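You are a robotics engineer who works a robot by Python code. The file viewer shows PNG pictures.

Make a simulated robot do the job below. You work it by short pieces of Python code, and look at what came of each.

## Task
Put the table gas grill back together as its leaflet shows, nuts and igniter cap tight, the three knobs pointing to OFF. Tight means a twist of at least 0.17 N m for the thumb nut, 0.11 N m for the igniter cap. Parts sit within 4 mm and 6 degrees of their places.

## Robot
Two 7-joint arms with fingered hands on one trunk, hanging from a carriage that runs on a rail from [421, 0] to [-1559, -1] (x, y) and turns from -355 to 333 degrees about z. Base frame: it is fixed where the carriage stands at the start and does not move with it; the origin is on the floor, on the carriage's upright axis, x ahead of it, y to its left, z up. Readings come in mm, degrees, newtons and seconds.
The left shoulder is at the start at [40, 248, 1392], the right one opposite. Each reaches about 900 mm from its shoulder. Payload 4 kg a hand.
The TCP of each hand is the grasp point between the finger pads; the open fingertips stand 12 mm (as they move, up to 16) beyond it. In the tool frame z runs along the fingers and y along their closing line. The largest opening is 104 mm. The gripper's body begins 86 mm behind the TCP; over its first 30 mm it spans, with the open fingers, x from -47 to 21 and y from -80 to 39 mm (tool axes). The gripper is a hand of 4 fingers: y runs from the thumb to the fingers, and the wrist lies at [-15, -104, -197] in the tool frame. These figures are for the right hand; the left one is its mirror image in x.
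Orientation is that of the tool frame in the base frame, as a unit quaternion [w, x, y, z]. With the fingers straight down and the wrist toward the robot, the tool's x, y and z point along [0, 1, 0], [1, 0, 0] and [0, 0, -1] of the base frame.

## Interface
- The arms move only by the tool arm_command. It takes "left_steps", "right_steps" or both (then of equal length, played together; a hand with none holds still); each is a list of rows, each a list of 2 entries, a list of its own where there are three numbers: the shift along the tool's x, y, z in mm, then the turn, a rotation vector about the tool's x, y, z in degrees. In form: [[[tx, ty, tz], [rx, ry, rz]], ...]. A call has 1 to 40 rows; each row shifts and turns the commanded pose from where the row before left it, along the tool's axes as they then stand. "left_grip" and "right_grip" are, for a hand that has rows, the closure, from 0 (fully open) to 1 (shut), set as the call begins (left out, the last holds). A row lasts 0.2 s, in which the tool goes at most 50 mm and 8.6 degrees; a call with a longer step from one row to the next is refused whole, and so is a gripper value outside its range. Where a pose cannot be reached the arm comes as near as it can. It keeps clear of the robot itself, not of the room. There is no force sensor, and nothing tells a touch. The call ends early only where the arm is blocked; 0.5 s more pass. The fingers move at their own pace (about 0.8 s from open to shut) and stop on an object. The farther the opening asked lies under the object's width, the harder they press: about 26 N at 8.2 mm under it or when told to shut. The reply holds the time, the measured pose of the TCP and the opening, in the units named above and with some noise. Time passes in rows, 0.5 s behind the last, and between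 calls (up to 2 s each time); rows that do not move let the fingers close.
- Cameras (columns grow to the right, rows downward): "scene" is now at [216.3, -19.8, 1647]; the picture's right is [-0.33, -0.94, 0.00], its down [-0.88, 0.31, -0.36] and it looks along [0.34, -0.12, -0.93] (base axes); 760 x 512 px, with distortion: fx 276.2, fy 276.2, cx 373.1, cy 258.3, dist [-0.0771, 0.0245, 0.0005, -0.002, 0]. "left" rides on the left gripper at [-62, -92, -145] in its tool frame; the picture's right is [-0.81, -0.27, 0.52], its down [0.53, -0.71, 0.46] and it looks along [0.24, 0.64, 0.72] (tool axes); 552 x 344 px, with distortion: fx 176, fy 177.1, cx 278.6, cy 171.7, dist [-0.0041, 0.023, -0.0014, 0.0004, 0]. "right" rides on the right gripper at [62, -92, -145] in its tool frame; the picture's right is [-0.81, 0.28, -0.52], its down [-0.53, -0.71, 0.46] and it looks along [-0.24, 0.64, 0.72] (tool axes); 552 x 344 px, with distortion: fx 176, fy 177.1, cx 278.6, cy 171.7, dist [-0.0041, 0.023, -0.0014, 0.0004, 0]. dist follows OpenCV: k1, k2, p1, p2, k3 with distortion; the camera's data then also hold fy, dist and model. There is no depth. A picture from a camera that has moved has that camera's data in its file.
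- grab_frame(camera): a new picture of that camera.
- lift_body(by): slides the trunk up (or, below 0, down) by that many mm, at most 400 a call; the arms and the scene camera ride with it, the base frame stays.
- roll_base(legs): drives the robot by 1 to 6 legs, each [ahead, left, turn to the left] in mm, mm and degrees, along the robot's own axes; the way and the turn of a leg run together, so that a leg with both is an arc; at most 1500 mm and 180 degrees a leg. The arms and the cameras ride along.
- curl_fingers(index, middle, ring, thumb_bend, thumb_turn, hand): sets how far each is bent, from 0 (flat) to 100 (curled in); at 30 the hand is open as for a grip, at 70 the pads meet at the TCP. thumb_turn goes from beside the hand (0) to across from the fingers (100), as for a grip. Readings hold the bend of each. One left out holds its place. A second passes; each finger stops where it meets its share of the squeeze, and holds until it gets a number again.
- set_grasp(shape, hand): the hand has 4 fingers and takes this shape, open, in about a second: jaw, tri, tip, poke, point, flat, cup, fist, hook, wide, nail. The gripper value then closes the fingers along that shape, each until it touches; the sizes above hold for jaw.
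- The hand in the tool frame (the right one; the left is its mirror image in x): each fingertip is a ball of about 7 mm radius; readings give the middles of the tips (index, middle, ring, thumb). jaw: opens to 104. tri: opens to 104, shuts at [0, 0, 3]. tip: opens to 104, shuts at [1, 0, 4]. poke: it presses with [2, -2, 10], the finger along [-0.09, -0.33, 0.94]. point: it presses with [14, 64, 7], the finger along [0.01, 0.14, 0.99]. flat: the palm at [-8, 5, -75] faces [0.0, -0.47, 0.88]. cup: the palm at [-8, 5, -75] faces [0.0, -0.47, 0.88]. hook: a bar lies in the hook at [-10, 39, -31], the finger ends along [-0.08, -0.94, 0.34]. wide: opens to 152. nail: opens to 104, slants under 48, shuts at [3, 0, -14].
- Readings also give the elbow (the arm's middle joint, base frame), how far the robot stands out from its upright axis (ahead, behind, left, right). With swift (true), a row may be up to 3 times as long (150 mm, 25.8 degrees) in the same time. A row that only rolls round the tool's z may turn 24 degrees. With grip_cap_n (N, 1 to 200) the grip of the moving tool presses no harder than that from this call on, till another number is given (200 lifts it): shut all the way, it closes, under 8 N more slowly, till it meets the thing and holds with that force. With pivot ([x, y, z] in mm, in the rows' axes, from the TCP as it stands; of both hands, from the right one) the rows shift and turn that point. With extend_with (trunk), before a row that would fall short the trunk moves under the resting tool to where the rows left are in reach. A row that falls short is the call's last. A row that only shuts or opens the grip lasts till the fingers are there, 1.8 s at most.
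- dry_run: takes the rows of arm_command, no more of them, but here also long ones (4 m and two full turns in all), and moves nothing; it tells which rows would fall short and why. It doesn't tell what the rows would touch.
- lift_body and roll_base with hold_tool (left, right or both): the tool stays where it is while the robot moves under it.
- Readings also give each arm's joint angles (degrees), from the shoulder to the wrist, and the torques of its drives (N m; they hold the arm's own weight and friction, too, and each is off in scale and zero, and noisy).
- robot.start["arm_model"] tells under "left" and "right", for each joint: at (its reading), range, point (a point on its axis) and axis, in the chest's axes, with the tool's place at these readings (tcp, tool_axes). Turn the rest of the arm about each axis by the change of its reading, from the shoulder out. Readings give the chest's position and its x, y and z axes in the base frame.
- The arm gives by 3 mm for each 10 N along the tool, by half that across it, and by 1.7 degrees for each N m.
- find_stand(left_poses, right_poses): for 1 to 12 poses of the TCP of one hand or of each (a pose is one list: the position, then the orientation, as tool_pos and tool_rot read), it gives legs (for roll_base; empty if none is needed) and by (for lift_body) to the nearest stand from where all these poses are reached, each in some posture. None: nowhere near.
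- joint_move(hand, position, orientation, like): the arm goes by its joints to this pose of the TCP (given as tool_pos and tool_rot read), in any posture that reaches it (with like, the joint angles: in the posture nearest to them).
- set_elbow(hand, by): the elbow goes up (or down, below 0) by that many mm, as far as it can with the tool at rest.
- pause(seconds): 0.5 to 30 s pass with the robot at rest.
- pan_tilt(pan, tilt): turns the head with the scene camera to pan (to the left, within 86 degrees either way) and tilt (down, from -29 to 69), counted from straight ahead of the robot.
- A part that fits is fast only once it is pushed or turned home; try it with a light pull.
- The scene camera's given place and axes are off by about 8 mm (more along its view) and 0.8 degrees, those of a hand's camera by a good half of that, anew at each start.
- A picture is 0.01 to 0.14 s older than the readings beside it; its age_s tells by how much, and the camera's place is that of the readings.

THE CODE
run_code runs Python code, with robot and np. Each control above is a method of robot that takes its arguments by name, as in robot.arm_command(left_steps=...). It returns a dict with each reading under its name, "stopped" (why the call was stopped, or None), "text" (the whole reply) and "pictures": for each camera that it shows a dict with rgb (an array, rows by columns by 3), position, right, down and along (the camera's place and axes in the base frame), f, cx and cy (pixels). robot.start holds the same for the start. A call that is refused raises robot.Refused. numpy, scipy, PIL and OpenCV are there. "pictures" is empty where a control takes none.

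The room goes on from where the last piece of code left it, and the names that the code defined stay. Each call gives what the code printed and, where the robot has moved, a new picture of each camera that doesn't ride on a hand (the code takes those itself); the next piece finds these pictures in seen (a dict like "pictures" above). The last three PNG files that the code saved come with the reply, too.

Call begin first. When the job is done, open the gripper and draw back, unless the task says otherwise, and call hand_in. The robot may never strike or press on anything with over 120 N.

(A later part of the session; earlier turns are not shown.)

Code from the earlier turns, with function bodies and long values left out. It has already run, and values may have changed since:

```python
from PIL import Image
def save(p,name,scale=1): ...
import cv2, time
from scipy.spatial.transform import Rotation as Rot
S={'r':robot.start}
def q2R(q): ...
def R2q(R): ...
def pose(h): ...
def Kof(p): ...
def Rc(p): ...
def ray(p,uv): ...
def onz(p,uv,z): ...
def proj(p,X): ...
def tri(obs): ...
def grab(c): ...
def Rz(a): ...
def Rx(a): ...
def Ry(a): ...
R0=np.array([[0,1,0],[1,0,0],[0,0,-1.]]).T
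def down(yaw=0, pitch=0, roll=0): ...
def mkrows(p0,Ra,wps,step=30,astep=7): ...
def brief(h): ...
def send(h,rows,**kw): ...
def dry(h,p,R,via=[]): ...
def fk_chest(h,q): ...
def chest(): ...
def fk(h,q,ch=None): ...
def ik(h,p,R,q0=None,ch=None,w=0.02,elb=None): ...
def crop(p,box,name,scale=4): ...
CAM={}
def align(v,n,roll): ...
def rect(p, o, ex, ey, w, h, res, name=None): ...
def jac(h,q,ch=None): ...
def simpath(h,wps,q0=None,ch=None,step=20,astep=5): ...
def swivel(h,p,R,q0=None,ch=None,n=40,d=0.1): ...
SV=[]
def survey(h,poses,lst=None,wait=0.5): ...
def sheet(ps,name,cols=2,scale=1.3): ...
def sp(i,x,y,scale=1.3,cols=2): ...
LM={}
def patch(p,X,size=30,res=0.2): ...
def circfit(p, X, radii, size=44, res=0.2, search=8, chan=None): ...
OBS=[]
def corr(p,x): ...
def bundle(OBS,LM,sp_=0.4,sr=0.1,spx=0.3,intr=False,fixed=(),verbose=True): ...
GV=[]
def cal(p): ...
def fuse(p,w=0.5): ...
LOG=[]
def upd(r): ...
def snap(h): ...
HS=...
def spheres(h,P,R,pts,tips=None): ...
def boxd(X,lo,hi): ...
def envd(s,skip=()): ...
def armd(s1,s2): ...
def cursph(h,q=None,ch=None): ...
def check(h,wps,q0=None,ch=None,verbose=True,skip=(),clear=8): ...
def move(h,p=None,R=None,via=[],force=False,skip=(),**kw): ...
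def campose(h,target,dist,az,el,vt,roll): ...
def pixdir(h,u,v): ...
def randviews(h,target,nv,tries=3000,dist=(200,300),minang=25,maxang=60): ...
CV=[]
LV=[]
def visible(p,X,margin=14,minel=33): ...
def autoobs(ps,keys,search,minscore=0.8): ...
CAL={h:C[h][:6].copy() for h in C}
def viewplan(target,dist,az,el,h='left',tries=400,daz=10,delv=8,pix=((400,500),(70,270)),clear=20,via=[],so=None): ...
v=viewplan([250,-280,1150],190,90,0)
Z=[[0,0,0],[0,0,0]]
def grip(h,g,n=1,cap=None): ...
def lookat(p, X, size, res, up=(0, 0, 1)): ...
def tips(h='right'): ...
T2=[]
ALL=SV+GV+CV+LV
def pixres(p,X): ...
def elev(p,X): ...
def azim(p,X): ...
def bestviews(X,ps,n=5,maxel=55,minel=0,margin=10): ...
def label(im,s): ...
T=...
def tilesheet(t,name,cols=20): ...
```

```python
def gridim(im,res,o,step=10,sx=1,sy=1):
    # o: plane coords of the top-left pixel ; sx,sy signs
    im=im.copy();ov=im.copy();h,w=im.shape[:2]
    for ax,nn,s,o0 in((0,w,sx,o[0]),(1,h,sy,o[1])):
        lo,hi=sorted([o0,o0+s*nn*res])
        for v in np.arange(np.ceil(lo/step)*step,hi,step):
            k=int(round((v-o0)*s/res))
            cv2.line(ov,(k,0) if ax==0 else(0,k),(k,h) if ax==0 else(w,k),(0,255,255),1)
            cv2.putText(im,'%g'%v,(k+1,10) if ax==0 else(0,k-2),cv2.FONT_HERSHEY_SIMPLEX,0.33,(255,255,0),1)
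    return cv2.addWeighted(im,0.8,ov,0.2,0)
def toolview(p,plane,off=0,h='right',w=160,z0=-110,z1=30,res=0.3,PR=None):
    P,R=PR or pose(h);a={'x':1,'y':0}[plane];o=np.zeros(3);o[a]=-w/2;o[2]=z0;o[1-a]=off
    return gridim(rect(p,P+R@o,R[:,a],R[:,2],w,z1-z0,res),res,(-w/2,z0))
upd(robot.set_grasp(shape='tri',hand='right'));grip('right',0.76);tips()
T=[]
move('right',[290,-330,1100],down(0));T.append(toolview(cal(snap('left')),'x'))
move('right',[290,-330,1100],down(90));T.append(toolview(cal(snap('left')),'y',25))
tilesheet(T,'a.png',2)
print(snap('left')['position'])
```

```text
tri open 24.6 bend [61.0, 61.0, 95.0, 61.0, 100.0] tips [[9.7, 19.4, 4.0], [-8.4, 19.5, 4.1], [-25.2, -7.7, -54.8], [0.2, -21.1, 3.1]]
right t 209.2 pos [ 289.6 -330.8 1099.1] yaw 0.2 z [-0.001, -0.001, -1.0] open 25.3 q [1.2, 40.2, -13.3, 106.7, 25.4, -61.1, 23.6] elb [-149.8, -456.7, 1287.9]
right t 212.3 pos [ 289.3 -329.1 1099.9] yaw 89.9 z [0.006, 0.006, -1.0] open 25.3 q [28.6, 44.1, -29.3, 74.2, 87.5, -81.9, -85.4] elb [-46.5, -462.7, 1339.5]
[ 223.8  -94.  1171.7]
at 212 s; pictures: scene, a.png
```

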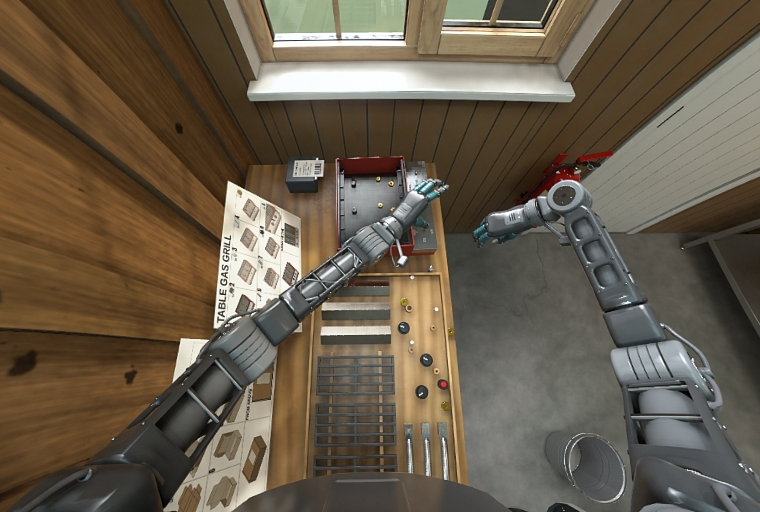

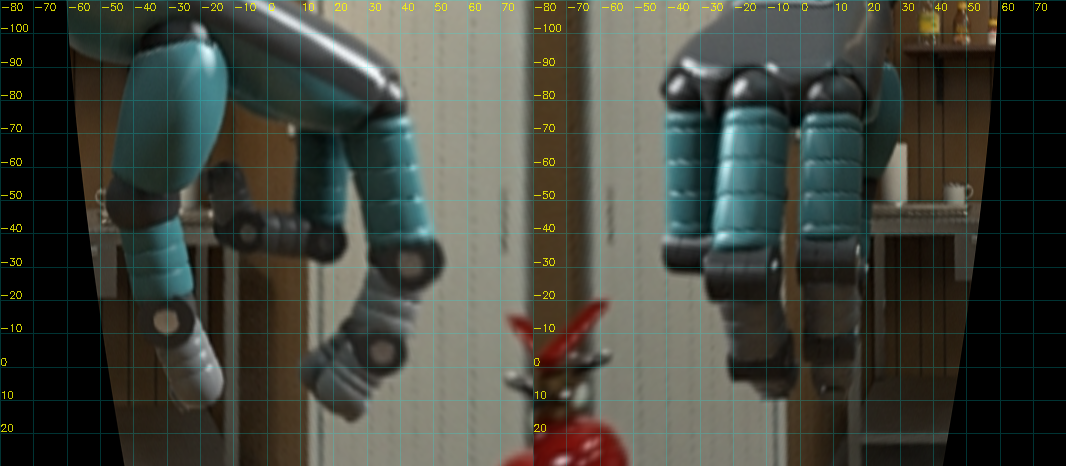

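```python
def circle3(c,r,ax=(0,0,1),n=48):
    ax=np.array(ax,float);ax/=np.linalg.norm(ax);a=np.cross(ax,[1,0,0] if abs(ax[0])<.9 else[0,1,0]);a/=np.linalg.norm(a);b=np.cross(ax,a)
    t=np.linspace(0,2*np.pi,n+1);return np.array(c)+r*(np.outer(np.cos(t),a)+np.outer(np.sin(t),b))
def view(p,X,size,px=400,lines=[],txt='',gamma=1.0,alpha=0.55):
    X=np.array(X,float);w,h=(size,size) if np.isscalar(size) else size;res=w/px
    im=lookat(p,X,(w,h),res)
    if gamma!=1: im=(255*(im/255.)**gamma).astype(np.uint8)
    n=X-p['position'];D=np.linalg.norm(n);n/=D;e1=np.cross(n,[0,0,1]);e1/=np.linalg.norm(e1);e2=np.cross(n,e1)
    ov=im.copy()
    for ln in lines:
        col=(0,255,0)
        if isinstance(ln,tuple): ln,col=ln
        d=np.array(ln,float)-p['position'];d=d*(D/(d@n))[:,None]
        uv=np.c_[(d@e1+w/2)/res,(d@e2+h/2)/res]
        cv2.polylines(ov,[np.round(uv*16).astype(np.int32)],False,col,1,cv2.LINE_AA,4)
    im=cv2.addWeighted(im,1-alpha,ov,alpha,0)
    return label(im,'%s az%.0f el%.0f %.2fmm/px %s'%(p['h'][0],azim(p,X),elev(p,X),1/pixres(p,X),txt))
def vpix(p,X,size,px,uv):
    # pixel of a view() -> pixel of the picture
    X=np.array(X,float);w,h=(size,size) if np.isscalar(size) else size;res=w/px
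    n=X-p['position'];n/=np.linalg.norm(n);e1=np.cross(n,[0,0,1]);e1/=np.linalg.norm(e1);e2=np.cross(n,e1)
    return proj(p,X+e1*(uv[0]*res-w/2)+e2*(uv[1]*res-h/2))
def vertview(p,X,w,z0,z1,res=0.1,step=5,gamma=1):
    n=np.array(X,float)-p['position'];n[2]=0;n/=np.linalg.norm(n);e1=np.cross(n,[0,0,1])
    im=rect(p,np.r_[X[:2],z1]-e1*w/2,e1,[0,0,-1],w,z1-z0,res)
    if gamma!=1: im=(255*(im/255.)**gamma).astype(np.uint8)
    return gridim(im,res,(-w/2,z1),step,1,-1)
move('right',[250,-430,1150],down(0))
o,_=autoobs(CV+LV,['e1','e2','e3'],2.5)
o=[x for x in o if elev(x[0],LM[x[1]])>50]
for k in('e1','e2','e3'):
    X,res=tri([(cal(p),uv) for p,kk,uv in o+[x for x in OBS if x[1][0]=='e'] if kk==k]);LM[k]=X;print(k,X,np.abs(res).max(),len(res))
v=viewplan(LM['e2']-[0,0,10],135,140,30,pix=((440,510),(60,280)),daz=40,delv=4,clear=12,tries=1500);print(v)
```

```text
right t 215.5 pos [ 251.5 -430.4 1151.5] yaw -0.3 z [0.001, -0.004, -1.0] open 25.3 q [-13.8, 61.5, 0.1, 111.8, 44.0, -52.8, 24.6] elb [-190.9, -530.8, 1383.3]
e1 [ 252.  -143.4  896.2] 0.6 12
e2 [ 143.1 -216.6  896.5] 1.0 22
e3 [  40.8 -130.7  895.6] 1.5 23
(array([ 110.1, -282.8, 1021.4]), array([[-0.1, -0.8,  0.6],
       [-0. , -0.6, -0.8],
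       [ 1. , -0.1,  0.1]]))
at 216 s; pictures: scene
```

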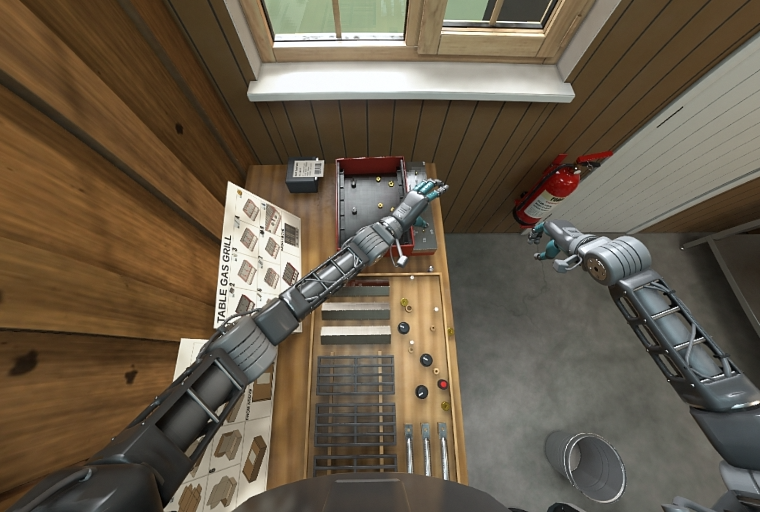

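```python
move('left',*v,step=25,astep=6);upd(robot.pause(seconds=0.5))
pl=snap('left');ALL.append(pl);q=cal(pl)
save(pl,'b.png',1.5)
tilesheet([vertview(q,LM['e2'],40,855,915),vertview(q,LM['ringB'],40,855,915),vertview(q,LM['nutA'],40,855,915)],'a.png')
print([(elev(q,LM[k]),pixres(q,LM[k])) for k in('e2','ringB','nutA')])
```

```text
left t 220.2 pos [ 110.1 -282.4 1020.1] yaw -143.4 z [0.588, -0.806, 0.067] open 103.9 q [25.0, -4.8, -84.9, 45.8, -9.8, 38.7, -66.2] elb [-46.7, 190.6, 1251.2]
[(np.float64(32.19300337178886), np.float64(3.327878604486684)), (np.float64(42.716594680467516), np.float64(4.187138438190294)), (np.float64(52.29199552553618), np.float64(180.31868241890658))]
at 221 s; pictures: scene, b.png, a.png
```

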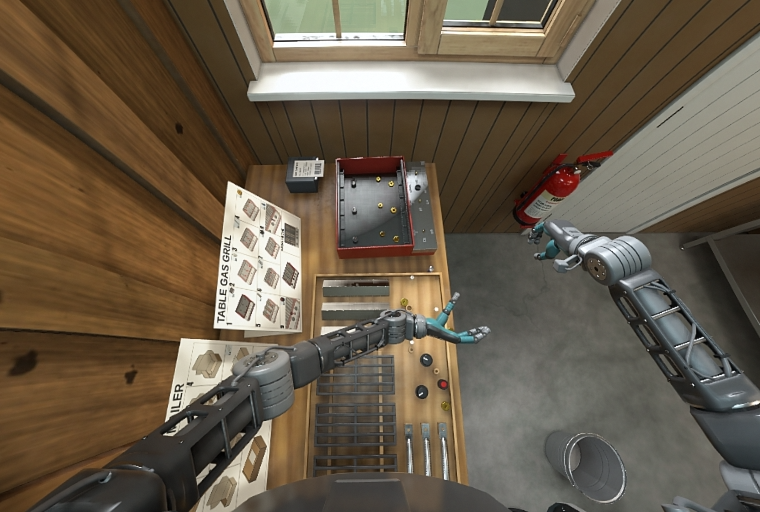

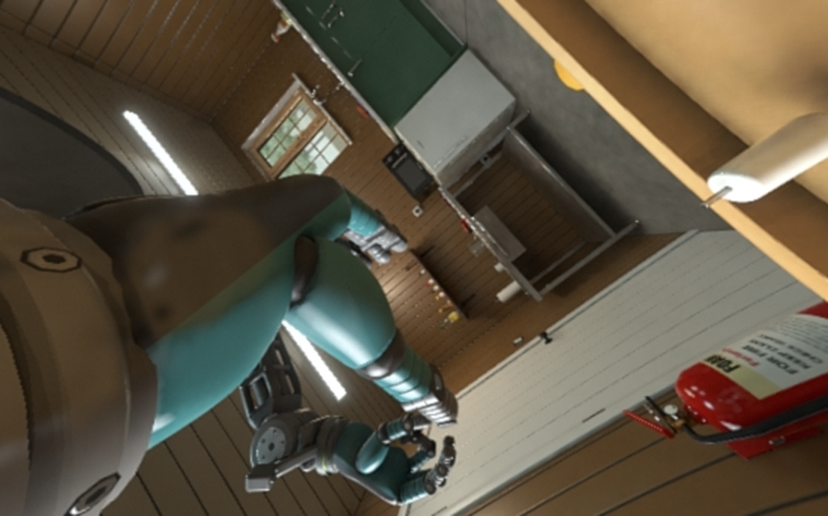

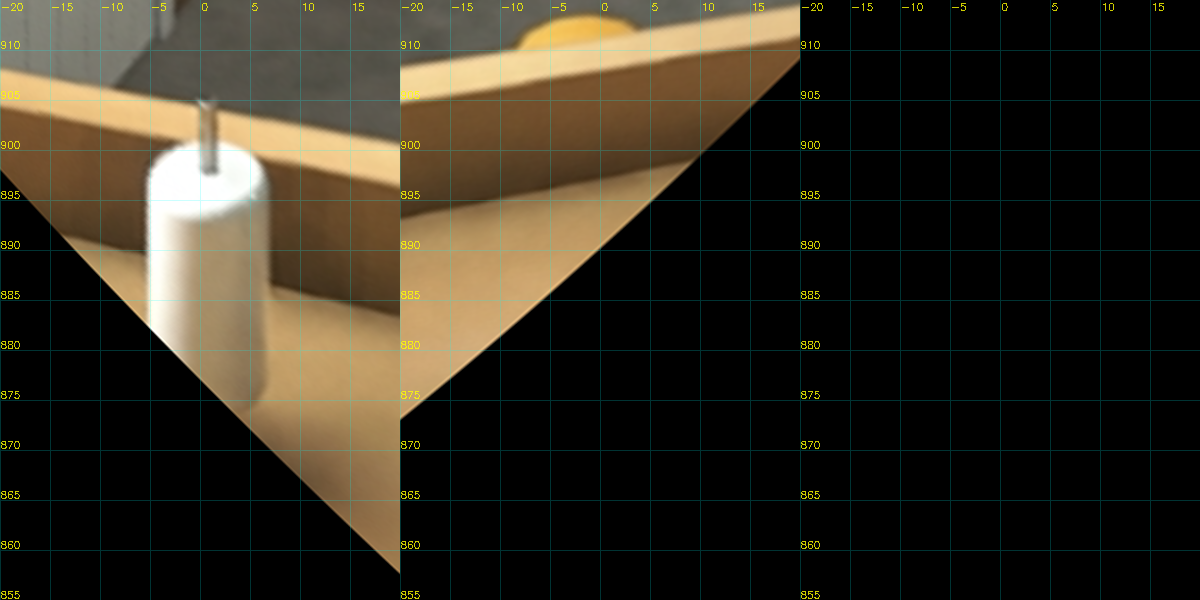

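```python
def rel(h,d=(0,0,0),rv=(0,0,0),n=1,pivot=None,**kw):
    # shift d and turn rv (deg), both in base axes; pivot in tool axes
    P,R=pose(h);rows=[];dR=Rot.from_rotvec(np.radians(R.T@np.array(rv,float))/n)
    for i in range(n):
        rows.append([[float(x) for x in R.T@np.array(d,float)/n],[float(x) for x in np.degrees(dR.as_rotvec())]]);R=R@dR.as_matrix()
    if pivot is not None: kw['pivot']=[float(x) for x in pivot]
    return send(h,rows,**kw)
def sph_at(h,p,R):
    q=simpath(h,[(p,R)])[-1][0];return cursph(h,q)
def toolpose(p):
    # tool pose from a (calibrated, perhaps localised) hand picture
    cp,cR=CAM[p['h']];x=CAL[p['h']];cp2=cp+cR@x[:3];cR2=cR@Rot.from_rotvec(np.radians(x[3:6])).as_matrix()
    R=Rc(p)@cR2.T;return p['position']-R@cp2,R
def wait(s=0.5): return upd(robot.pause(seconds=s))
move('left',[100,-150,1120],None)
E=LM['e2'].copy();G=np.array([E[0]-1.6,E[1],893.5])
so=sph_at('right',G,down(0))
v=viewplan(E,175,95,28,pix=((420,490),(80,260)),daz=15,delv=6,clear=20,tries=1500,so=so);print(v)
move('left',*v,step=25,astep=6)
move('right',G+[0,0,100],down(0))
move('right',G+[0,0,28],down(0),skip=('table',),step=15);wait()
pr=cal(snap('right'));pl=cal(snap('left'))
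ln=[circle3(E,6),circle3(E-[0,0,20],6)]
tilesheet([view(pr,E+[0,0,10],70,500,ln),view(pl,E+[0,0,10],70,500,ln)],'a.png')
print(toolpose(pr)[0],G)
```

```text
left t 222.4 pos [  99.6 -148.2 1119.7] yaw -143.3 z [0.589, -0.805, 0.064] open 103.9 q [30.0, 28.9, -87.8, 94.3, -7.9, 23.5, -60.1] elb [-32.9, 377.7, 1280.9]
(array([ 260.1, -165.5,  999.1]), array([[ 0.6,  0.1,  0.8],
       [ 0.5, -0.8, -0.3],
       [ 0.6,  0.6, -0.6]]))
left t 225.5 pos [ 261.  -165.8  998.4] yaw -85.6 z [0.77, -0.317, -0.554] open 103.9 q [14.5, 0.6, -57.7, 58.2, 20.9, 18.0, -44.7] elb [-86.3, 226.4, 1228.9]
check right BAD margins [ 45.  54. 124.  25. 123.  61. 131.] err 0.0 {'arm': 1} qend [-21.  31. -23. 115.  -6. -53.  41.]
Traceback (most recent call last):
  File "code35", line 21, in <module>
    move('right',G+[0,0,100],down(0))
    ~~~~^^^^^^^^^^^^^^^^^^^^^^^^^^^^^
  File "code24", line 51, in move
    if not check(h,list(via)+[(p,R)],verbose=False,skip=skip) and not force: raise RuntimeError('path check failed')
                                                                             ^^^^^^^^^^^^^^^^^^^^^^^^^^^^^^^^^^^^^^^
RuntimeError: path check failed
at 226 s; pictures: scene
```

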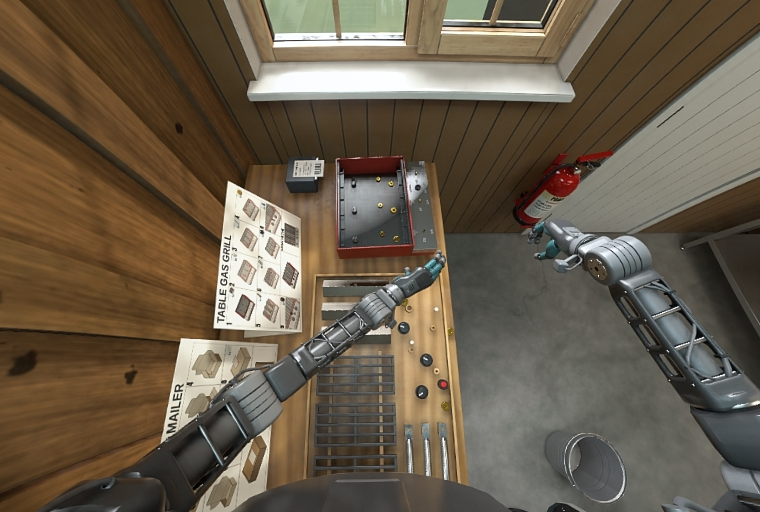

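```python
upd(robot.set_grasp(shape='fist',hand='left'));tips('left')
move('right',G+[0,0,70],down(0),via=[([130,-330,1010],None)])
move('right',G+[0,0,28],down(0),skip=('table',),step=15);wait()
pr=cal(snap('right'));pl=cal(snap('left'))
ln=[circle3(E,6),circle3(E-[0,0,20],6)]
tilesheet([view(pr,E+[0,0,10],70,500,ln),view(pl,E+[0,0,10],70,500,ln)],'a.png')
print(toolpose(pr)[0],G)
```

```text
fist open 0.0 bend [99.0, 98.0, 96.0, 88.0, 64.0] tips [[-5.2, -5.2, -57.5], [10.3, -6.3, -54.6], [24.6, -11.2, -55.4], [-21.2, 21.3, -19.1]]
right t 230.5 pos [ 140.  -215.5  964.2] yaw 0.2 z [-0.001, 0.001, -1.0] open 25.3 q [-22.4, 25.0, -19.9, 110.3, -6.7, -48.0, 35.5] elb [-271.7, -375.9, 1250.6]
right t 231.4 pos [ 140.4 -217.4  921.5] yaw 0.2 z [-0.001, 0.001, -1.0] open 25.3 q [-20.7, 22.6, -20.7, 101.5, -8.8, -41.6, 36.1] elb [-264.1, -362.3, 1244.4]
[ 140.2 -217.8  921.8] [ 141.5 -216.6  893.5]
at 232 s; pictures: scene, a.png
```

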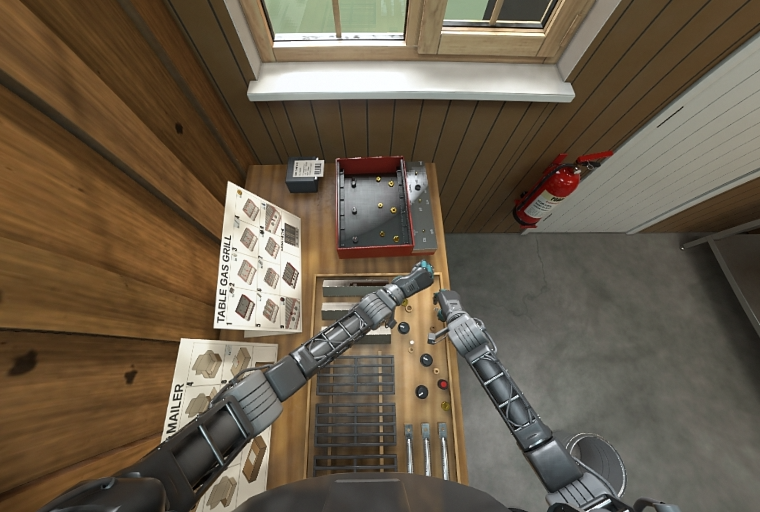

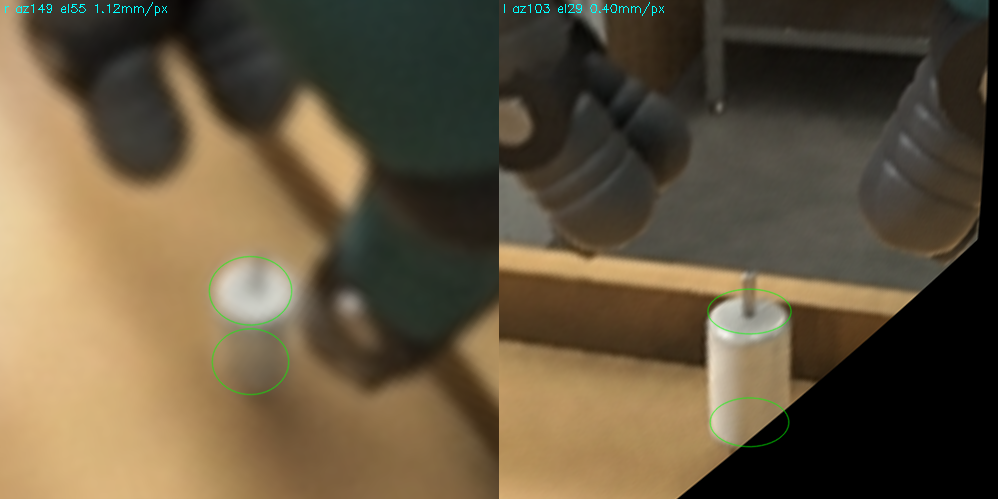

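```python
def tiplines(p,PR=None,h='right',r=7):
    P,R=PR or pose(h);out=[]
    for t in S['r'][h+'_fingertips']:
        if t[2]>-30:
            c=P+R@np.array(t);out.append((circle3(c,r,c-p['position']),(255,0,255)))
    return out
P,R=toolpose(pr);rel('right',G-P+[0,0,28]);rel('right',[0,0,-28],n=4);wait()
pr=cal(snap('right'));pl=cal(snap('left'));PR=toolpose(pr);print(PR[0],G);tips()
tilesheet([view(p,E,60,500,ln+tiplines(p,PR),gamma=0.7) for p in(pr,pl)],'a.png')
```

```text
[ 142.9 -216.2  894. ] [ 141.5 -216.6  893.5]
tri open 25.3 bend [60.0, 60.0, 95.0, 61.0, 100.0] tips [[9.0, 20.4, 3.9], [-9.1, 19.6, 4.4], [-25.2, -7.7, -54.8], [0.2, -21.1, 3.1]]
at 234 s; pictures: scene, a.png
```

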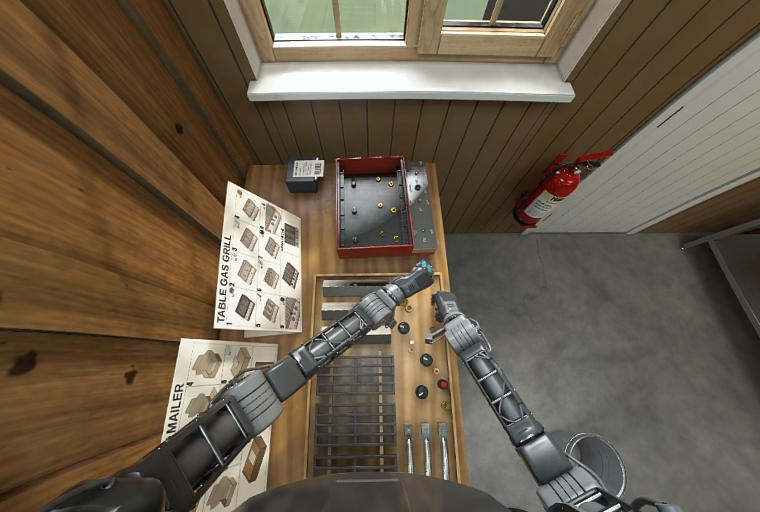

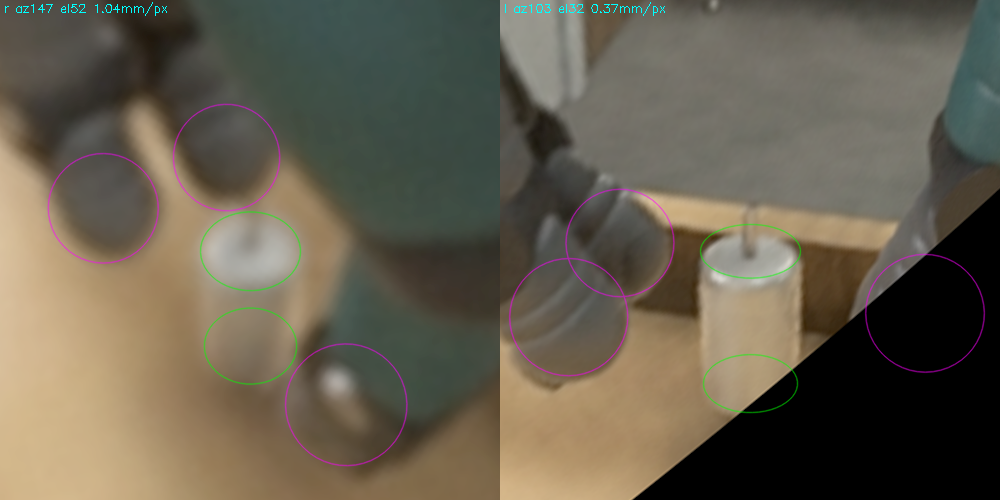

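```python
rel('right',[-1.3,-0.2,0]);rel('left',[-15,0,-4]);
grip('right',1,n=1,cap=4);tips();wait()
pr=cal(snap('right'));pl=cal(snap('left'));PR=toolpose(pr);print(PR[0],G);tips()
T=[view(p,E,60,450,ln+tiplines(p,PR),gamma=0.7) for p in(pr,pl)]
tilesheet(T,'a.png')
```

```text
tri open 3.4 bend [67.0, 69.0, 96.0, 69.0, 100.0] tips [[9.5, 10.0, 4.4], [-8.9, 8.6, 3.8], [-24.3, -6.9, -55.6], [1.0, -10.2, 3.1]]
[ 141.3 -216.6  893.2] [ 141.5 -216.6  893.5]
tri open 2.7 bend [68.0, 69.0, 99.0, 69.0, 100.0] tips [[9.1, 9.2, 4.7], [-9.2, 7.6, 3.4], [-25.6, -7.1, -60.6], [1.0, -10.2, 3.1]]
at 237 s; pictures: scene, a.png
```

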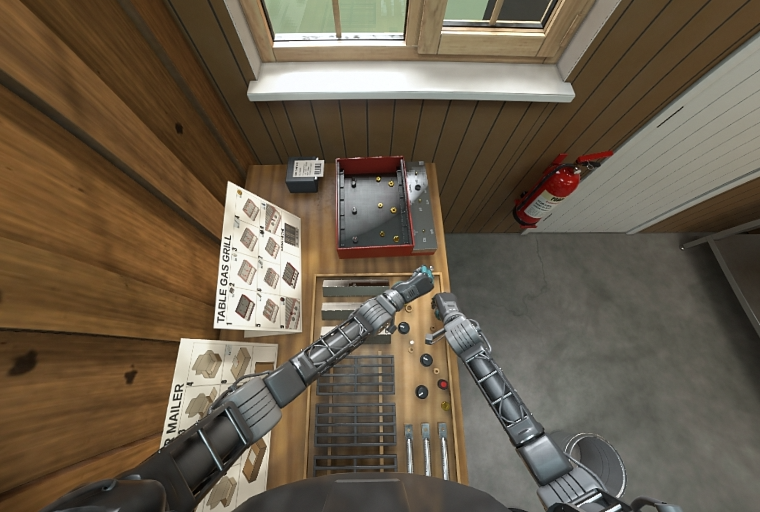

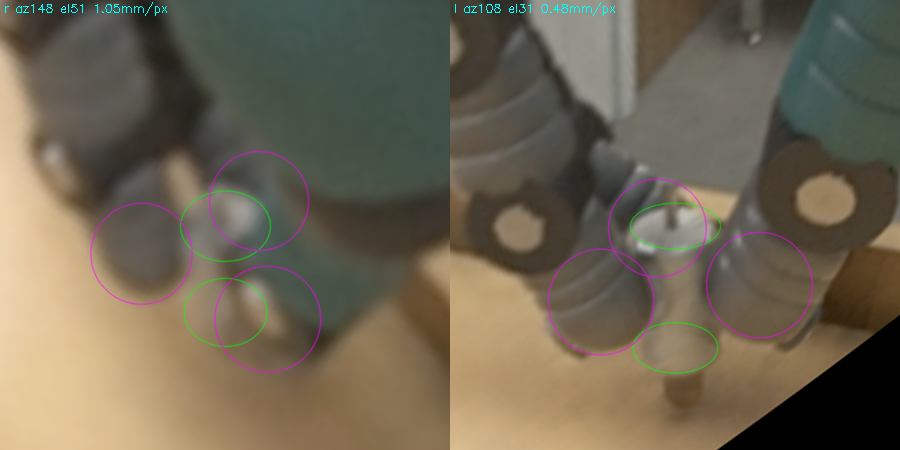

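```python
grip('right',1,n=2,cap=10);tips()
rel('right',[0,0,40],n=5);tips()
def both():
    wait();pr=snap('right');pl=snap('left');ALL.extend([pr,pl]);return cal(pr),cal(pl)
def intool(pl,pr):
    # left picture expressed in the right tool's frame (z flipped: x,y,z -> keep handedness via R0)
    P,R=toolpose(pr);q=dict(pl);T_=R0@R.T
    q['position']=T_@(pl['position']-P);q['right'],q['down'],q['along']=(T_@Rc(pl)).T
    return q
# "H frame": origin TCP, X = tool y (thumb->fingers), Y = tool x (index side), Z = up (-tool z)
HV=[]
pr,pl=both();HV.append(intool(pl,pr));HV.append(intool(pr,pr))
def cyl(c,ax,r,z0,z1,p):
    c=np.array(c,float);ax=np.array(ax,float);ax/=np.linalg.norm(ax);s=np.cross(ax,c-p['position']);s/=np.linalg.norm(s)
    return [circle3(c+ax*z0,r,ax),circle3(c+ax*z1,r,ax)]+[np.array([c+ax*z0+s*r*k,c+ax*z1+s*r*k]) for k in(1,-1)]
T=[vertview(HV[0],[0,0,0],40,-35,15,0.1,gamma=0.7)]
print(azim(HV[0],np.zeros(3)),elev(HV[0],np.zeros(3)))
move('right',[120,-217,950],down(-45),skip=('table',))
pr,pl=both();HV.append(intool(pl,pr));T.append(vertview(HV[-1],[0,0,0],40,-35,15,0.1,gamma=0.7));print(azim(HV[-1],np.zeros(3)),elev(HV[-1],np.zeros(3)))
move('right',[120,-217,950],down(60),skip=('table',))
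pr,pl=both();HV.append(intool(pl,pr));T.append(vertview(HV[-1],[0,0,0],40,-35,15,0.1,gamma=0.7));print(azim(HV[-1],np.zeros(3)),elev(HV[-1],np.zeros(3)))
tilesheet(T,'a.png')
```

```text
tri open 1.0 bend [68.0, 70.0, 100.0, 70.0, 100.0] tips [[10.0, 9.1, 4.4], [-9.5, 7.2, 4.0], [-25.3, -3.6, -64.7], [1.0, -7.7, 3.2]]
tri open 1.4 bend [68.0, 70.0, 100.0, 70.0, 100.0] tips [[8.5, 9.1, 4.6], [-9.5, 7.2, 4.0], [-25.3, -3.6, -64.7], [1.0, -7.7, 3.2]]
107.41313744422887 19.020278559847082
check right BAD margins [ 40.  17. 128.  38. 121.  54. 107.] err 0.0 {'arm': -4} qend [-26.  -6. -11. 105. -43. -61.  65.]
Traceback (most recent call last):
  File "code39", line 19, in <module>
    move('right',[120,-217,950],down(-45),skip=('table',))
    ~~~~^^^^^^^^^^^^^^^^^^^^^^^^^^^^^^^^^^^^^^^^^^^^^^^^^^
  File "code24", line 51, in move
    if not check(h,list(via)+[(p,R)],verbose=False,skip=skip) and not force: raise RuntimeError('path check failed')
                                                                             ^^^^^^^^^^^^^^^^^^^^^^^^^^^^^^^^^^^^^^^
RuntimeError: path check failed
at 240 s; pictures: scene
```

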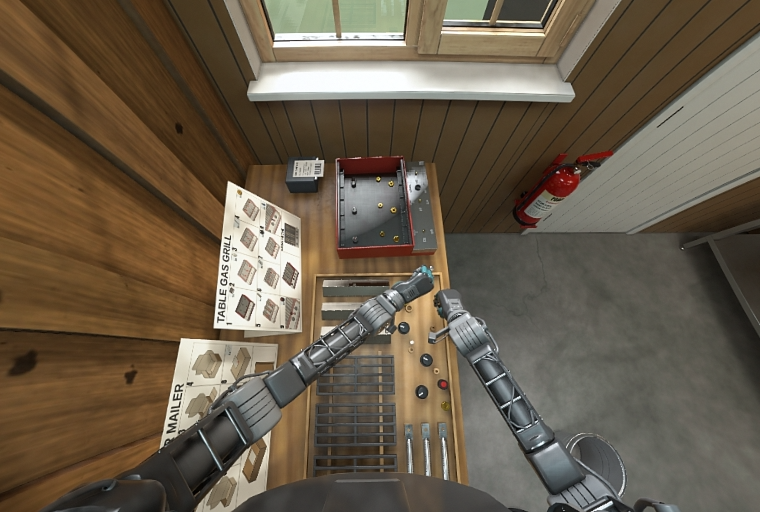

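```python
move('right',[130,-217,965],down(85),skip=('table',))
pr,pl=both();HV.append(intool(pl,pr));T.append(vertview(HV[-1],[0,0,0],40,-35,15,0.1,gamma=0.7));print(azim(HV[-1],np.zeros(3)),elev(HV[-1],np.zeros(3)))
T.append(vertview(HV[1],[0,0,0],40,-35,15,0.1,gamma=0.7))
tilesheet(T,'a.png');tips()
```

```text
check right BAD margins [ 46.  50.  79.  39.  73.  73. 101.] err 0.0 {'arm': -4} qend [ 23.  57. -68.  95.  91. -38. -71.]
Traceback (most recent call last):
  File "code40", line 2, in <module>
    move('right',[130,-217,965],down(85),skip=('table',))
    ~~~~^^^^^^^^^^^^^^^^^^^^^^^^^^^^^^^^^^^^^^^^^^^^^^^^^
  File "code24", line 51, in move
    if not check(h,list(via)+[(p,R)],verbose=False,skip=skip) and not force: raise RuntimeError('path check failed')
                                                                             ^^^^^^^^^^^^^^^^^^^^^^^^^^^^^^^^^^^^^^^
RuntimeError: path check failed
at 240 s; pictures: none, as the robot has not moved
```

```python
def spheres(h,P,R,pts,tips=None):
    s=HS.copy();tips=np.array(S['r'][h+'_fingertips'] if tips is None else tips)
    s[0,1]=np.clip(tips[0,1]*0.5+12,15,45);s[0,3]=34;s[5,1]=np.clip(tips[3,1]*0.45-24,-60,-30)
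    if h=='left': s[:,0]*=-1
    s=np.r_[np.c_[tips,np.full(4,9.)],s]
    w=np.c_[s[:,:3]@R.T+P,s[:,3]]
    fa=[np.r_[pts[3]+(pts[5]-pts[3])*t,r] for t,r in((0,65),(.2,55),(.4,50),(.6,50),(.8,50))]
    ua=[np.r_[pts[1]+(pts[3]-pts[1])*t,60] for t in(.3,.55,.8)]
    return np.r_[w,fa,ua]
move('right',[130,-235,965],down(85),via=[([125,-240,950],down(20))],skip=('table',))
pr,pl=both();HV.append(intool(pl,pr));T.append(vertview(HV[-1],[0,0,0],40,-35,15,0.1,gamma=0.7));print(azim(HV[-1],np.zeros(3)),elev(HV[-1],np.zeros(3)))
T.append(vertview(HV[1],[0,0,0],40,-35,15,0.1,gamma=0.7))
tilesheet(T,'a.png');tips()
```

```text
right t 242.8 pos [ 130.4 -234.2  965.2] yaw 85.0 z [0.002, -0.002, -1.0] open 0.5 q [22.2, 58.0, -66.1, 94.7, 93.8, -38.5, -74.2] elb [-102.2, -511.9, 1363.3]
17.14608871358846 6.642222338726184
tri open 0.1 bend [67.0, 70.0, 100.0, 70.0, 100.0] tips [[9.7, 8.8, 5.2], [-9.5, 7.2, 4.0], [-25.3, -3.6, -64.7], [-0.1, -7.9, 3.2]]
at 243 s; pictures: scene, a.png
```

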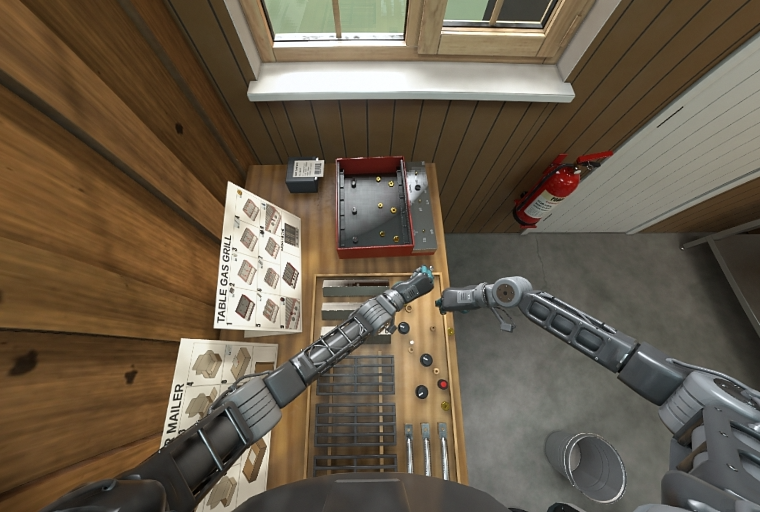

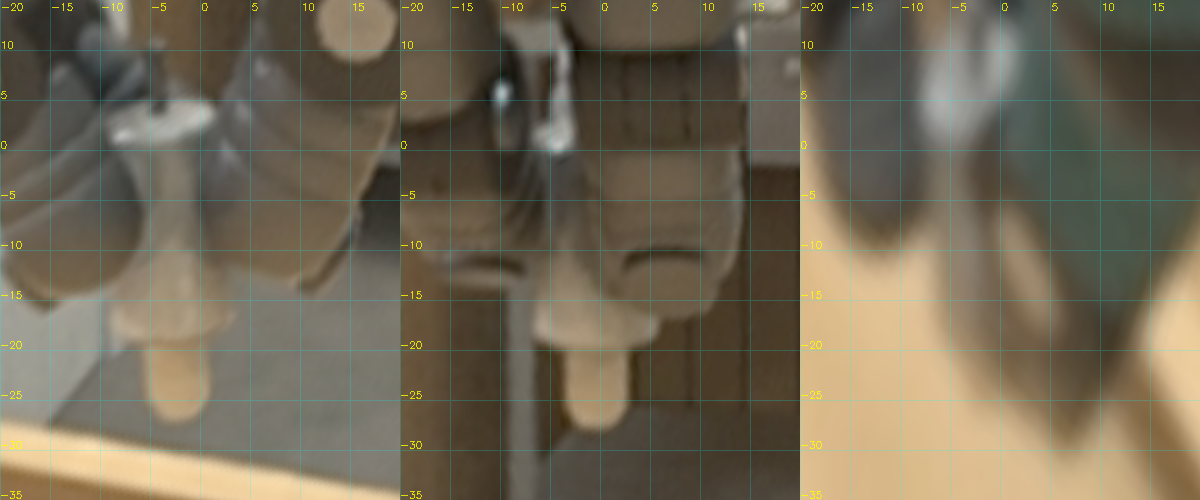

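```python
def roll_to(x,clear=15):
    dx=x-chest()[0][0]
    for h in('left','right'):
        s=cursph(h)
        for t in np.linspace(0,1,12):
            s2=s.copy();s2[:,0]+=dx*t;d=envd(s2)
            if min(d.values())<clear: raise RuntimeError('roll check %s %s'%(h,d))
    r=upd(robot.roll_base(legs=[[float(dx),0,0]]));print('chest',r['chest position'])
move('right',[130,-300,1060],down(20),skip=('table',),via=[([130,-260,1020],down(70))])
move('left',[220,-20,1120],None)
roll_to(50)
SK=LM['s2'].copy();SK[2]=905.3
so=sph_at('right',SK+[0,0,30],down(0))
v=viewplan(SK+[0,0,5],185,70,42,pix=((420,470),(100,240)),daz=30,delv=6,clear=15,tries=2500,so=so);print(v)
```

```text
right t 246.0 pos [ 131.4 -300.5 1060.2] yaw 19.7 z [0.002, -0.001, -1.0] open 1.5 q [-5.5, 77.5, -42.7, 123.7, 14.0, -32.1, 54.2] elb [-170.9, -562.2, 1446.2]
left t 247.9 pos [ 219.7  -19.4 1118.8] yaw -85.8 z [0.77, -0.32, -0.553] open 0.0 q [-0.1, 30.0, -47.1, 106.4, 26.1, 0.2, -44.3] elb [-163.7, 391.0, 1243.9]
chest [51.3, -0.7, 1537.6]
(array([ 642.9,  -53.3, 1003.8]), array([[ 0.9, -0.2,  0.5],
       [ 0.1, -0.9, -0.5],
       [ 0.5,  0.4, -0.7]]))
at 250 s; pictures: scene
```

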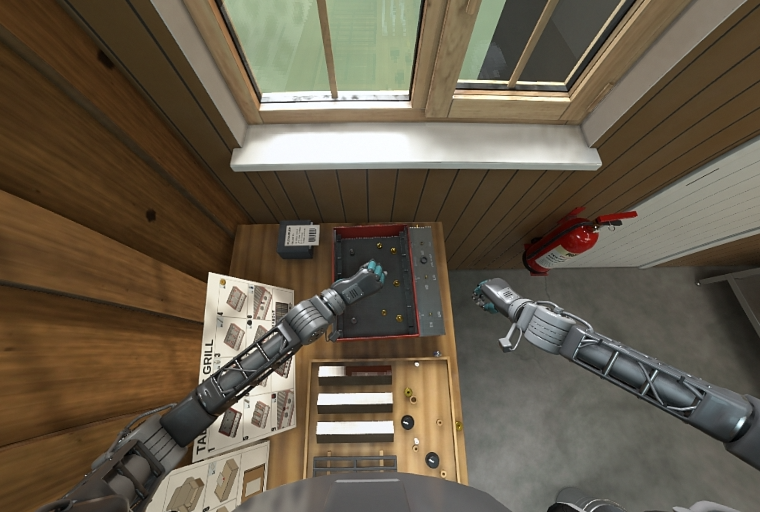

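```python
move('left',*v,step=25,astep=6)
def H2T(x): return R0.T@np.array(x,float)   # H frame -> tool frame
def place_pose(target,ptH,axH,yaw,extra=np.eye(3)):
    # tool pose that puts in-hand point ptH at target with in-hand axis axH straight up
    R=extra@down(yaw);a=R@H2T(axH);a/=np.linalg.norm(a);Rr,_=Rot.align_vectors([[0,0,1.]],[a]);R=Rr.as_matrix()@R
    return np.array(target)-R@H2T(ptH),R
ptH=np.array([2.35,0.2,-27.3]);axH=np.array([0.057,0.017,1])
p,R=place_pose(SK+[0,0,12],ptH,axH,0);print(p)
move('right',p+[0,0,80],R,via=[([470,-130,1040],R)])
move('right',p,R,skip=('grill',),step=15)
pr,pl=both()
def elines(P,R,p):
    c=P+R@H2T(ptH);a=R@H2T(axH);return cyl(c,a,3,0.5,10,p)+cyl(c,a,6,10,30,p)
sl=[(circle3(SK,3.2),(255,0,0)),(circle3(SK,8.2),(255,0,0))]
PR=toolpose(pr);print(PR[0]+PR[1]@H2T(ptH),SK)
tilesheet([view(q,SK+[0,0,12],60,500,elines(*PR,q)+sl,gamma=0.6) for q in(pr,pl)],'a.png')
```

```text
left t 253.0 pos [ 643.4  -54.1 1003.5] yaw -100.9 z [0.479, -0.462, -0.746] open 0.0 q [57.3, 8.7, -114.4, 39.5, 27.4, 37.0, 11.1] elb [361.5, 269.8, 1350.1]
[522.6 -42.1 944.4]
right t 256.4 pos [ 521.8  -41.4 1024.5] yaw 0.0 z [0.057, 0.02, -0.998] open 1.2 q [12.8, 18.7, -52.3, 98.4, -11.3, -66.8, 58.6] elb [180.0, -331.0, 1234.1]
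right t 258.2 pos [521.9 -42.4 945.3] yaw 0.0 z [0.057, 0.02, -0.998] open 0.0 q [12.2, 15.5, -53.9, 83.7, -16.3, -55.1, 64.0] elb [174.8, -313.6, 1227.3]
[525.7 -41.6 917.3] [526.5 -41.4 905.3]
at 259 s; pictures: scene, a.png
```

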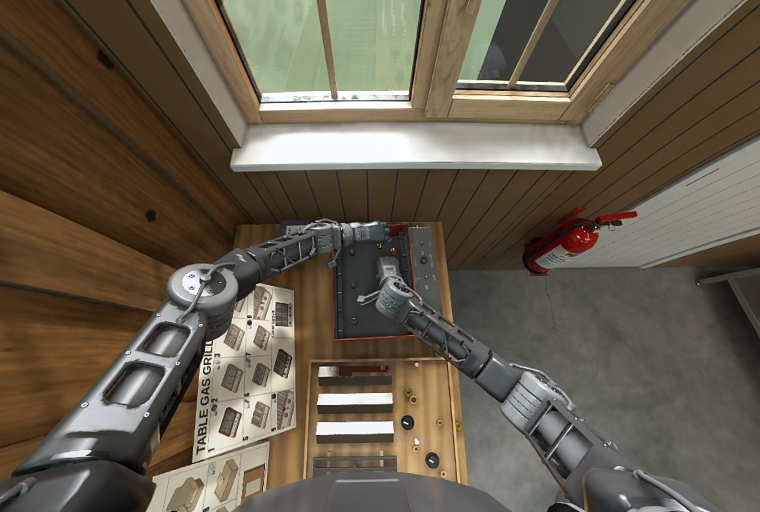

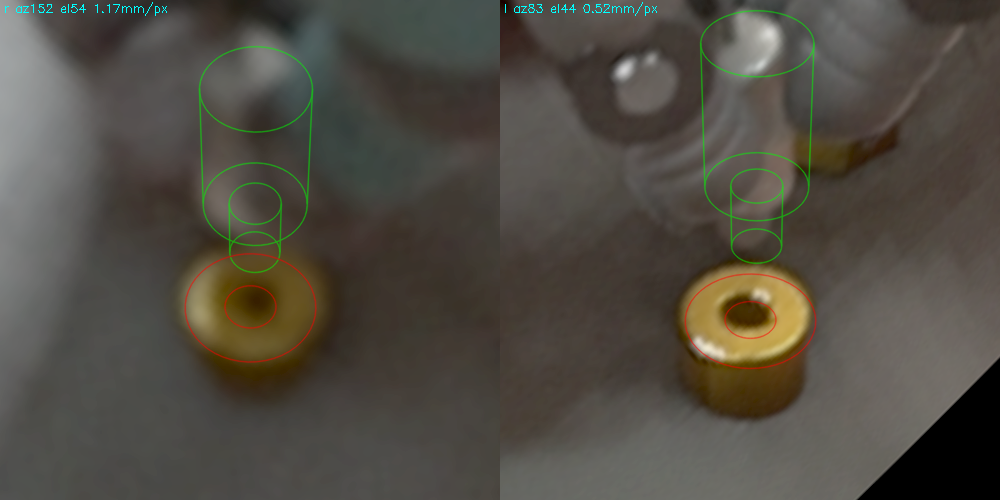

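```python
def snapn(h,n=4):
    ps=[snap(h) for i in range(n)];p=ps[0];p['rgb']=np.mean([x['rgb'] for x in ps],0).astype(np.float32);p['nd']=float(np.abs(ps[1]['rgb'].astype(float)-ps[2]['rgb']).mean()) if n>2 else 0;return p
def stretch(im,lo=0.5,hi=97,g=0.8):
    im=im.astype(np.float32);a,b=np.percentile(im,[lo,hi]);return (255*np.clip((im-a)/(b-a+1e-6),0,1)**g).astype(np.uint8)
def view(p,X,size,px=400,lines=[],txt='',gamma=0.8,alpha=0.5,hi=97):
    X=np.array(X,float);w,h=(size,size) if np.isscalar(size) else size;res=w/px
    im=stretch(lookat(p,X,(w,h),res),hi=hi,g=gamma)
    n=X-p['position'];D=np.linalg.norm(n);n/=D;e1=np.cross(n,[0,0,1]);e1/=np.linalg.norm(e1);e2=np.cross(n,e1)
    ov=im.copy()
    for ln in lines:
        col=(0,255,0)
        if isinstance(ln,tuple): ln,col=ln
        d=np.array(ln,float)-p['position'];d=d*(D/(d@n))[:,None]
        uv=np.c_[(d@e1+w/2)/res,(d@e2+h/2)/res]
        cv2.polylines(ov,[np.round(uv*16).astype(np.int32)],False,col,1,cv2.LINE_AA,4)
    im=cv2.addWeighted(im,1-alpha,ov,alpha,0)
    return label(im,'%s az%.0f el%.0f %.2fmm/px %s'%(p['h'][0],azim(p,X),elev(p,X),1/pixres(p,X),txt))
def vertview(p,X,w,z0,z1,res=0.1,step=5,gamma=0.8,hi=97):
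    n=np.array(X,float)-p['position'];n[2]=0;n/=np.linalg.norm(n);e1=np.cross(n,[0,0,1])
    im=stretch(rect(p,np.r_[X[:2],z1]-e1*w/2,e1,[0,0,-1],w,z1-z0,res),hi=hi,g=gamma)
    im=gridim(im,res,(-w/2,z1),step,1,-1);cv2.putText(im,'%s right=(%.2f,%.2f) el%.0f'%(p['h'][0],e1[0],e1[1],elev(p,np.r_[X[:2],(z0+z1)/2])),(3,im.shape[0]-5),cv2.FONT_HERSHEY_SIMPLEX,0.4,(0,255,255),1);return im
a=snapn('left',6);b=snapn('right',6);print(a['nd'],b['nd'])
tilesheet([vertview(cal(q),SK,40,895,955,hi=90) for q in(b,a)],'a.png')
```

```text
8.134926904280418 9.477990534771374
at 259 s; pictures: a.png
```

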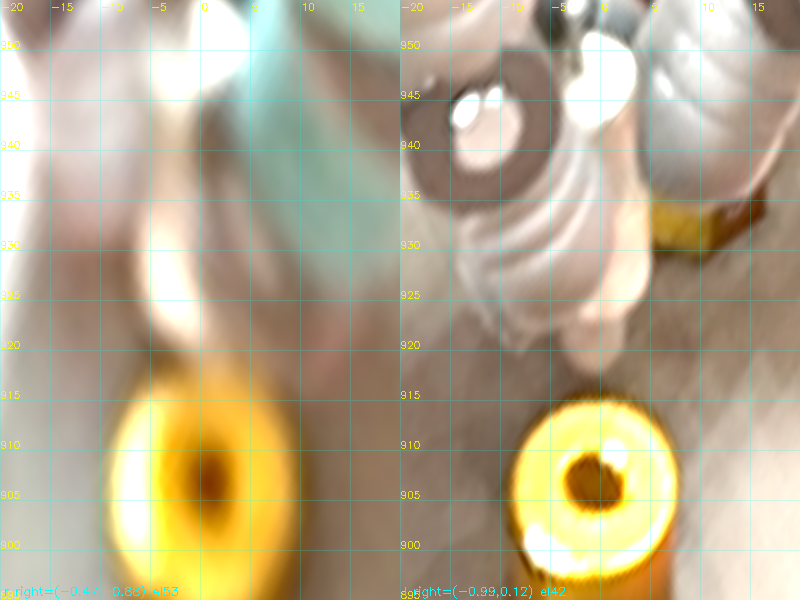

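```python
def look2(X,w,z0,z1,res=0.1,hi=92,n=4,name='a.png',extra=[]):
    wait();b=snapn('right',n);a=snapn('left',n);S['pr'],S['pl']=cal(b),cal(a)
    T=[vertview(cal(q),X,w,z0,z1,res,hi=hi) for q in(b,a)]
    if name: tilesheet(extra+T,name)
    return T
def tq(h='right'): return np.array(S['r'][h+'_joint torques'])
t0=tq()
rel('right',[0,-0.6,-8],n=2);rel('right',[0,0,-7],n=4)
look2(SK,40,895,945);brief('right');tips();print(tq()-t0)
```

```text
right t 261.0 pos [521.3 -43.8 928.8] yaw 0.0 z [0.057, 0.02, -0.998] open 0.0 q [12.2, 14.6, -54.0, 80.6, -17.5, -52.9, 65.0] elb [176.8, -303.8, 1230.2]
tri open 0.0 bend [65.0, 71.0, 100.0, 70.0, 100.0] tips [[10.1, 11.1, 5.3], [-9.6, 2.9, 3.2], [-25.3, -3.6, -64.7], [1.0, -4.9, 1.8]]
[ 0.2 -0.2  0.1 -0.3 -0.1 -0.   0. ]
at 261 s; pictures: scene, a.png
```

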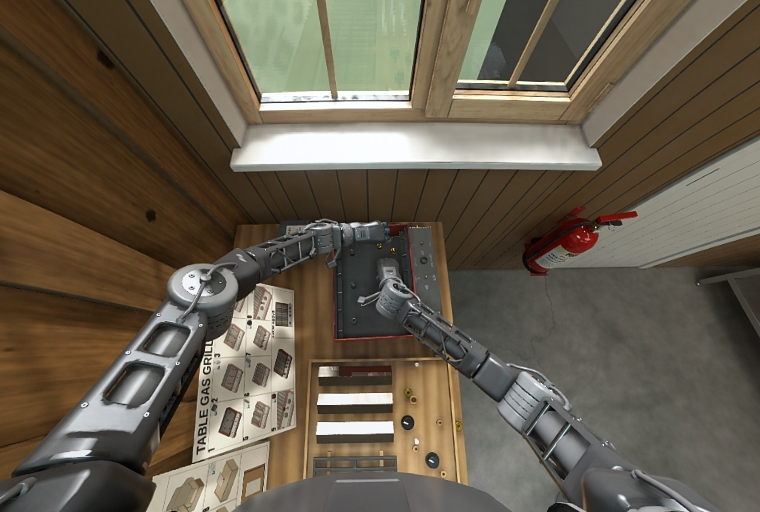

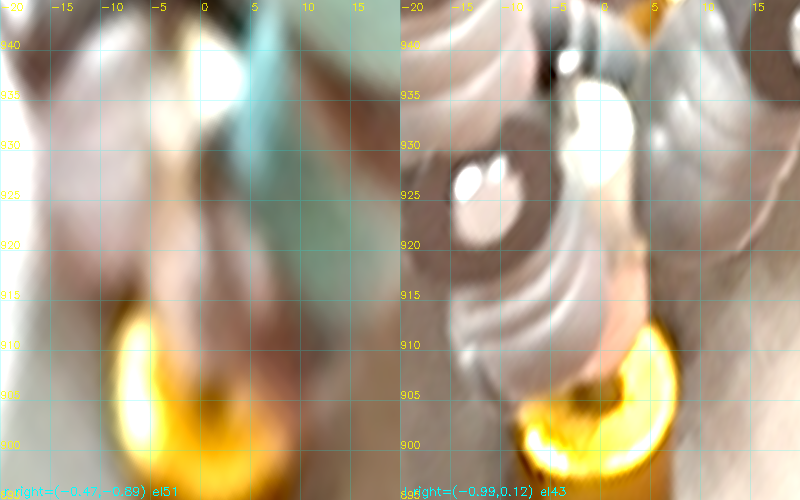

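```python
T0=[view(S['pl'],SK+[0,0,12],40,400,hi=99.5,gamma=0.7)]
for l in LOG[-12:]: print(l['time'],l['right_tool_pos'],l['right_fingertips'][:2],l['right_fingertips'][3])
rel('right',[0,0,16],n=4)
T=look2(SK,40,900,950,name=None,hi=97);tips()
tilesheet(T+T0,'a.png')
```

```text
242.8 [130.4, -234.2, 965.2] [[10.6, 7.7, 4.4], [-9.5, 7.2, 4.0]] [-0.1, -7.9, 3.2]
243.3 [128.9, -234.4, 965.5] [[9.7, 8.8, 5.2], [-9.5, 7.2, 4.0]] [-0.1, -7.9, 3.2]
246.0 [131.4, -300.5, 1060.2] [[10.0, 9.4, 3.8], [-9.9, 5.6, 2.6]] [-0.1, -7.9, 3.2]
247.9 [131.7, -300.8, 1060.3] [[9.5, 8.8, 4.5], [-9.9, 5.6, 2.6]] [-0.1, -7.9, 3.2]
250.2 [408.5, -302.9, 1060.3] [[9.5, 8.8, 4.5], [-10.4, 7.3, 2.5]] [0.3, -6.8, 3.8]
253.0 [409.0, -302.5, 1060.1] [[9.5, 8.8, 4.5], [-10.4, 7.3, 2.5]] [0.3, -6.8, 3.8]
256.4 [521.8, -41.4, 1024.5] [[9.4, 9.1, 3.5], [-9.0, 6.5, 3.4]] [0.3, -6.8, 3.8]
258.2 [521.9, -42.4, 945.3] [[10.5, 9.7, 4.6], [-9.6, 2.9, 3.2]] [0.2, -6.2, 1.9]
258.7 [521.8, -42.5, 945.5] [[10.5, 9.7, 4.6], [-9.6, 2.9, 3.2]] [0.2, -6.2, 1.9]
259.4 [521.2, -42.8, 936.2] [[10.1, 11.1, 5.3], [-9.6, 2.9, 3.2]] [1.0, -4.9, 1.8]
260.5 [521.2, -43.7, 928.7] [[10.1, 11.1, 5.3], [-9.6, 2.9, 3.2]] [1.0, -4.9, 1.8]
261.0 [521.3, -43.8, 928.8] [[10.1, 11.1, 5.3], [-9.6, 2.9, 3.2]] [1.0, -4.9, 1.8]
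tri open 0.0 bend [65.0, 71.0, 100.0, 70.0, 100.0] tips [[10.1, 11.1, 5.3], [-9.6, 2.9, 3.2], [-25.3, -3.6, -64.7], [1.0, -4.9, 1.8]]
at 263 s; pictures: scene, a.png
```

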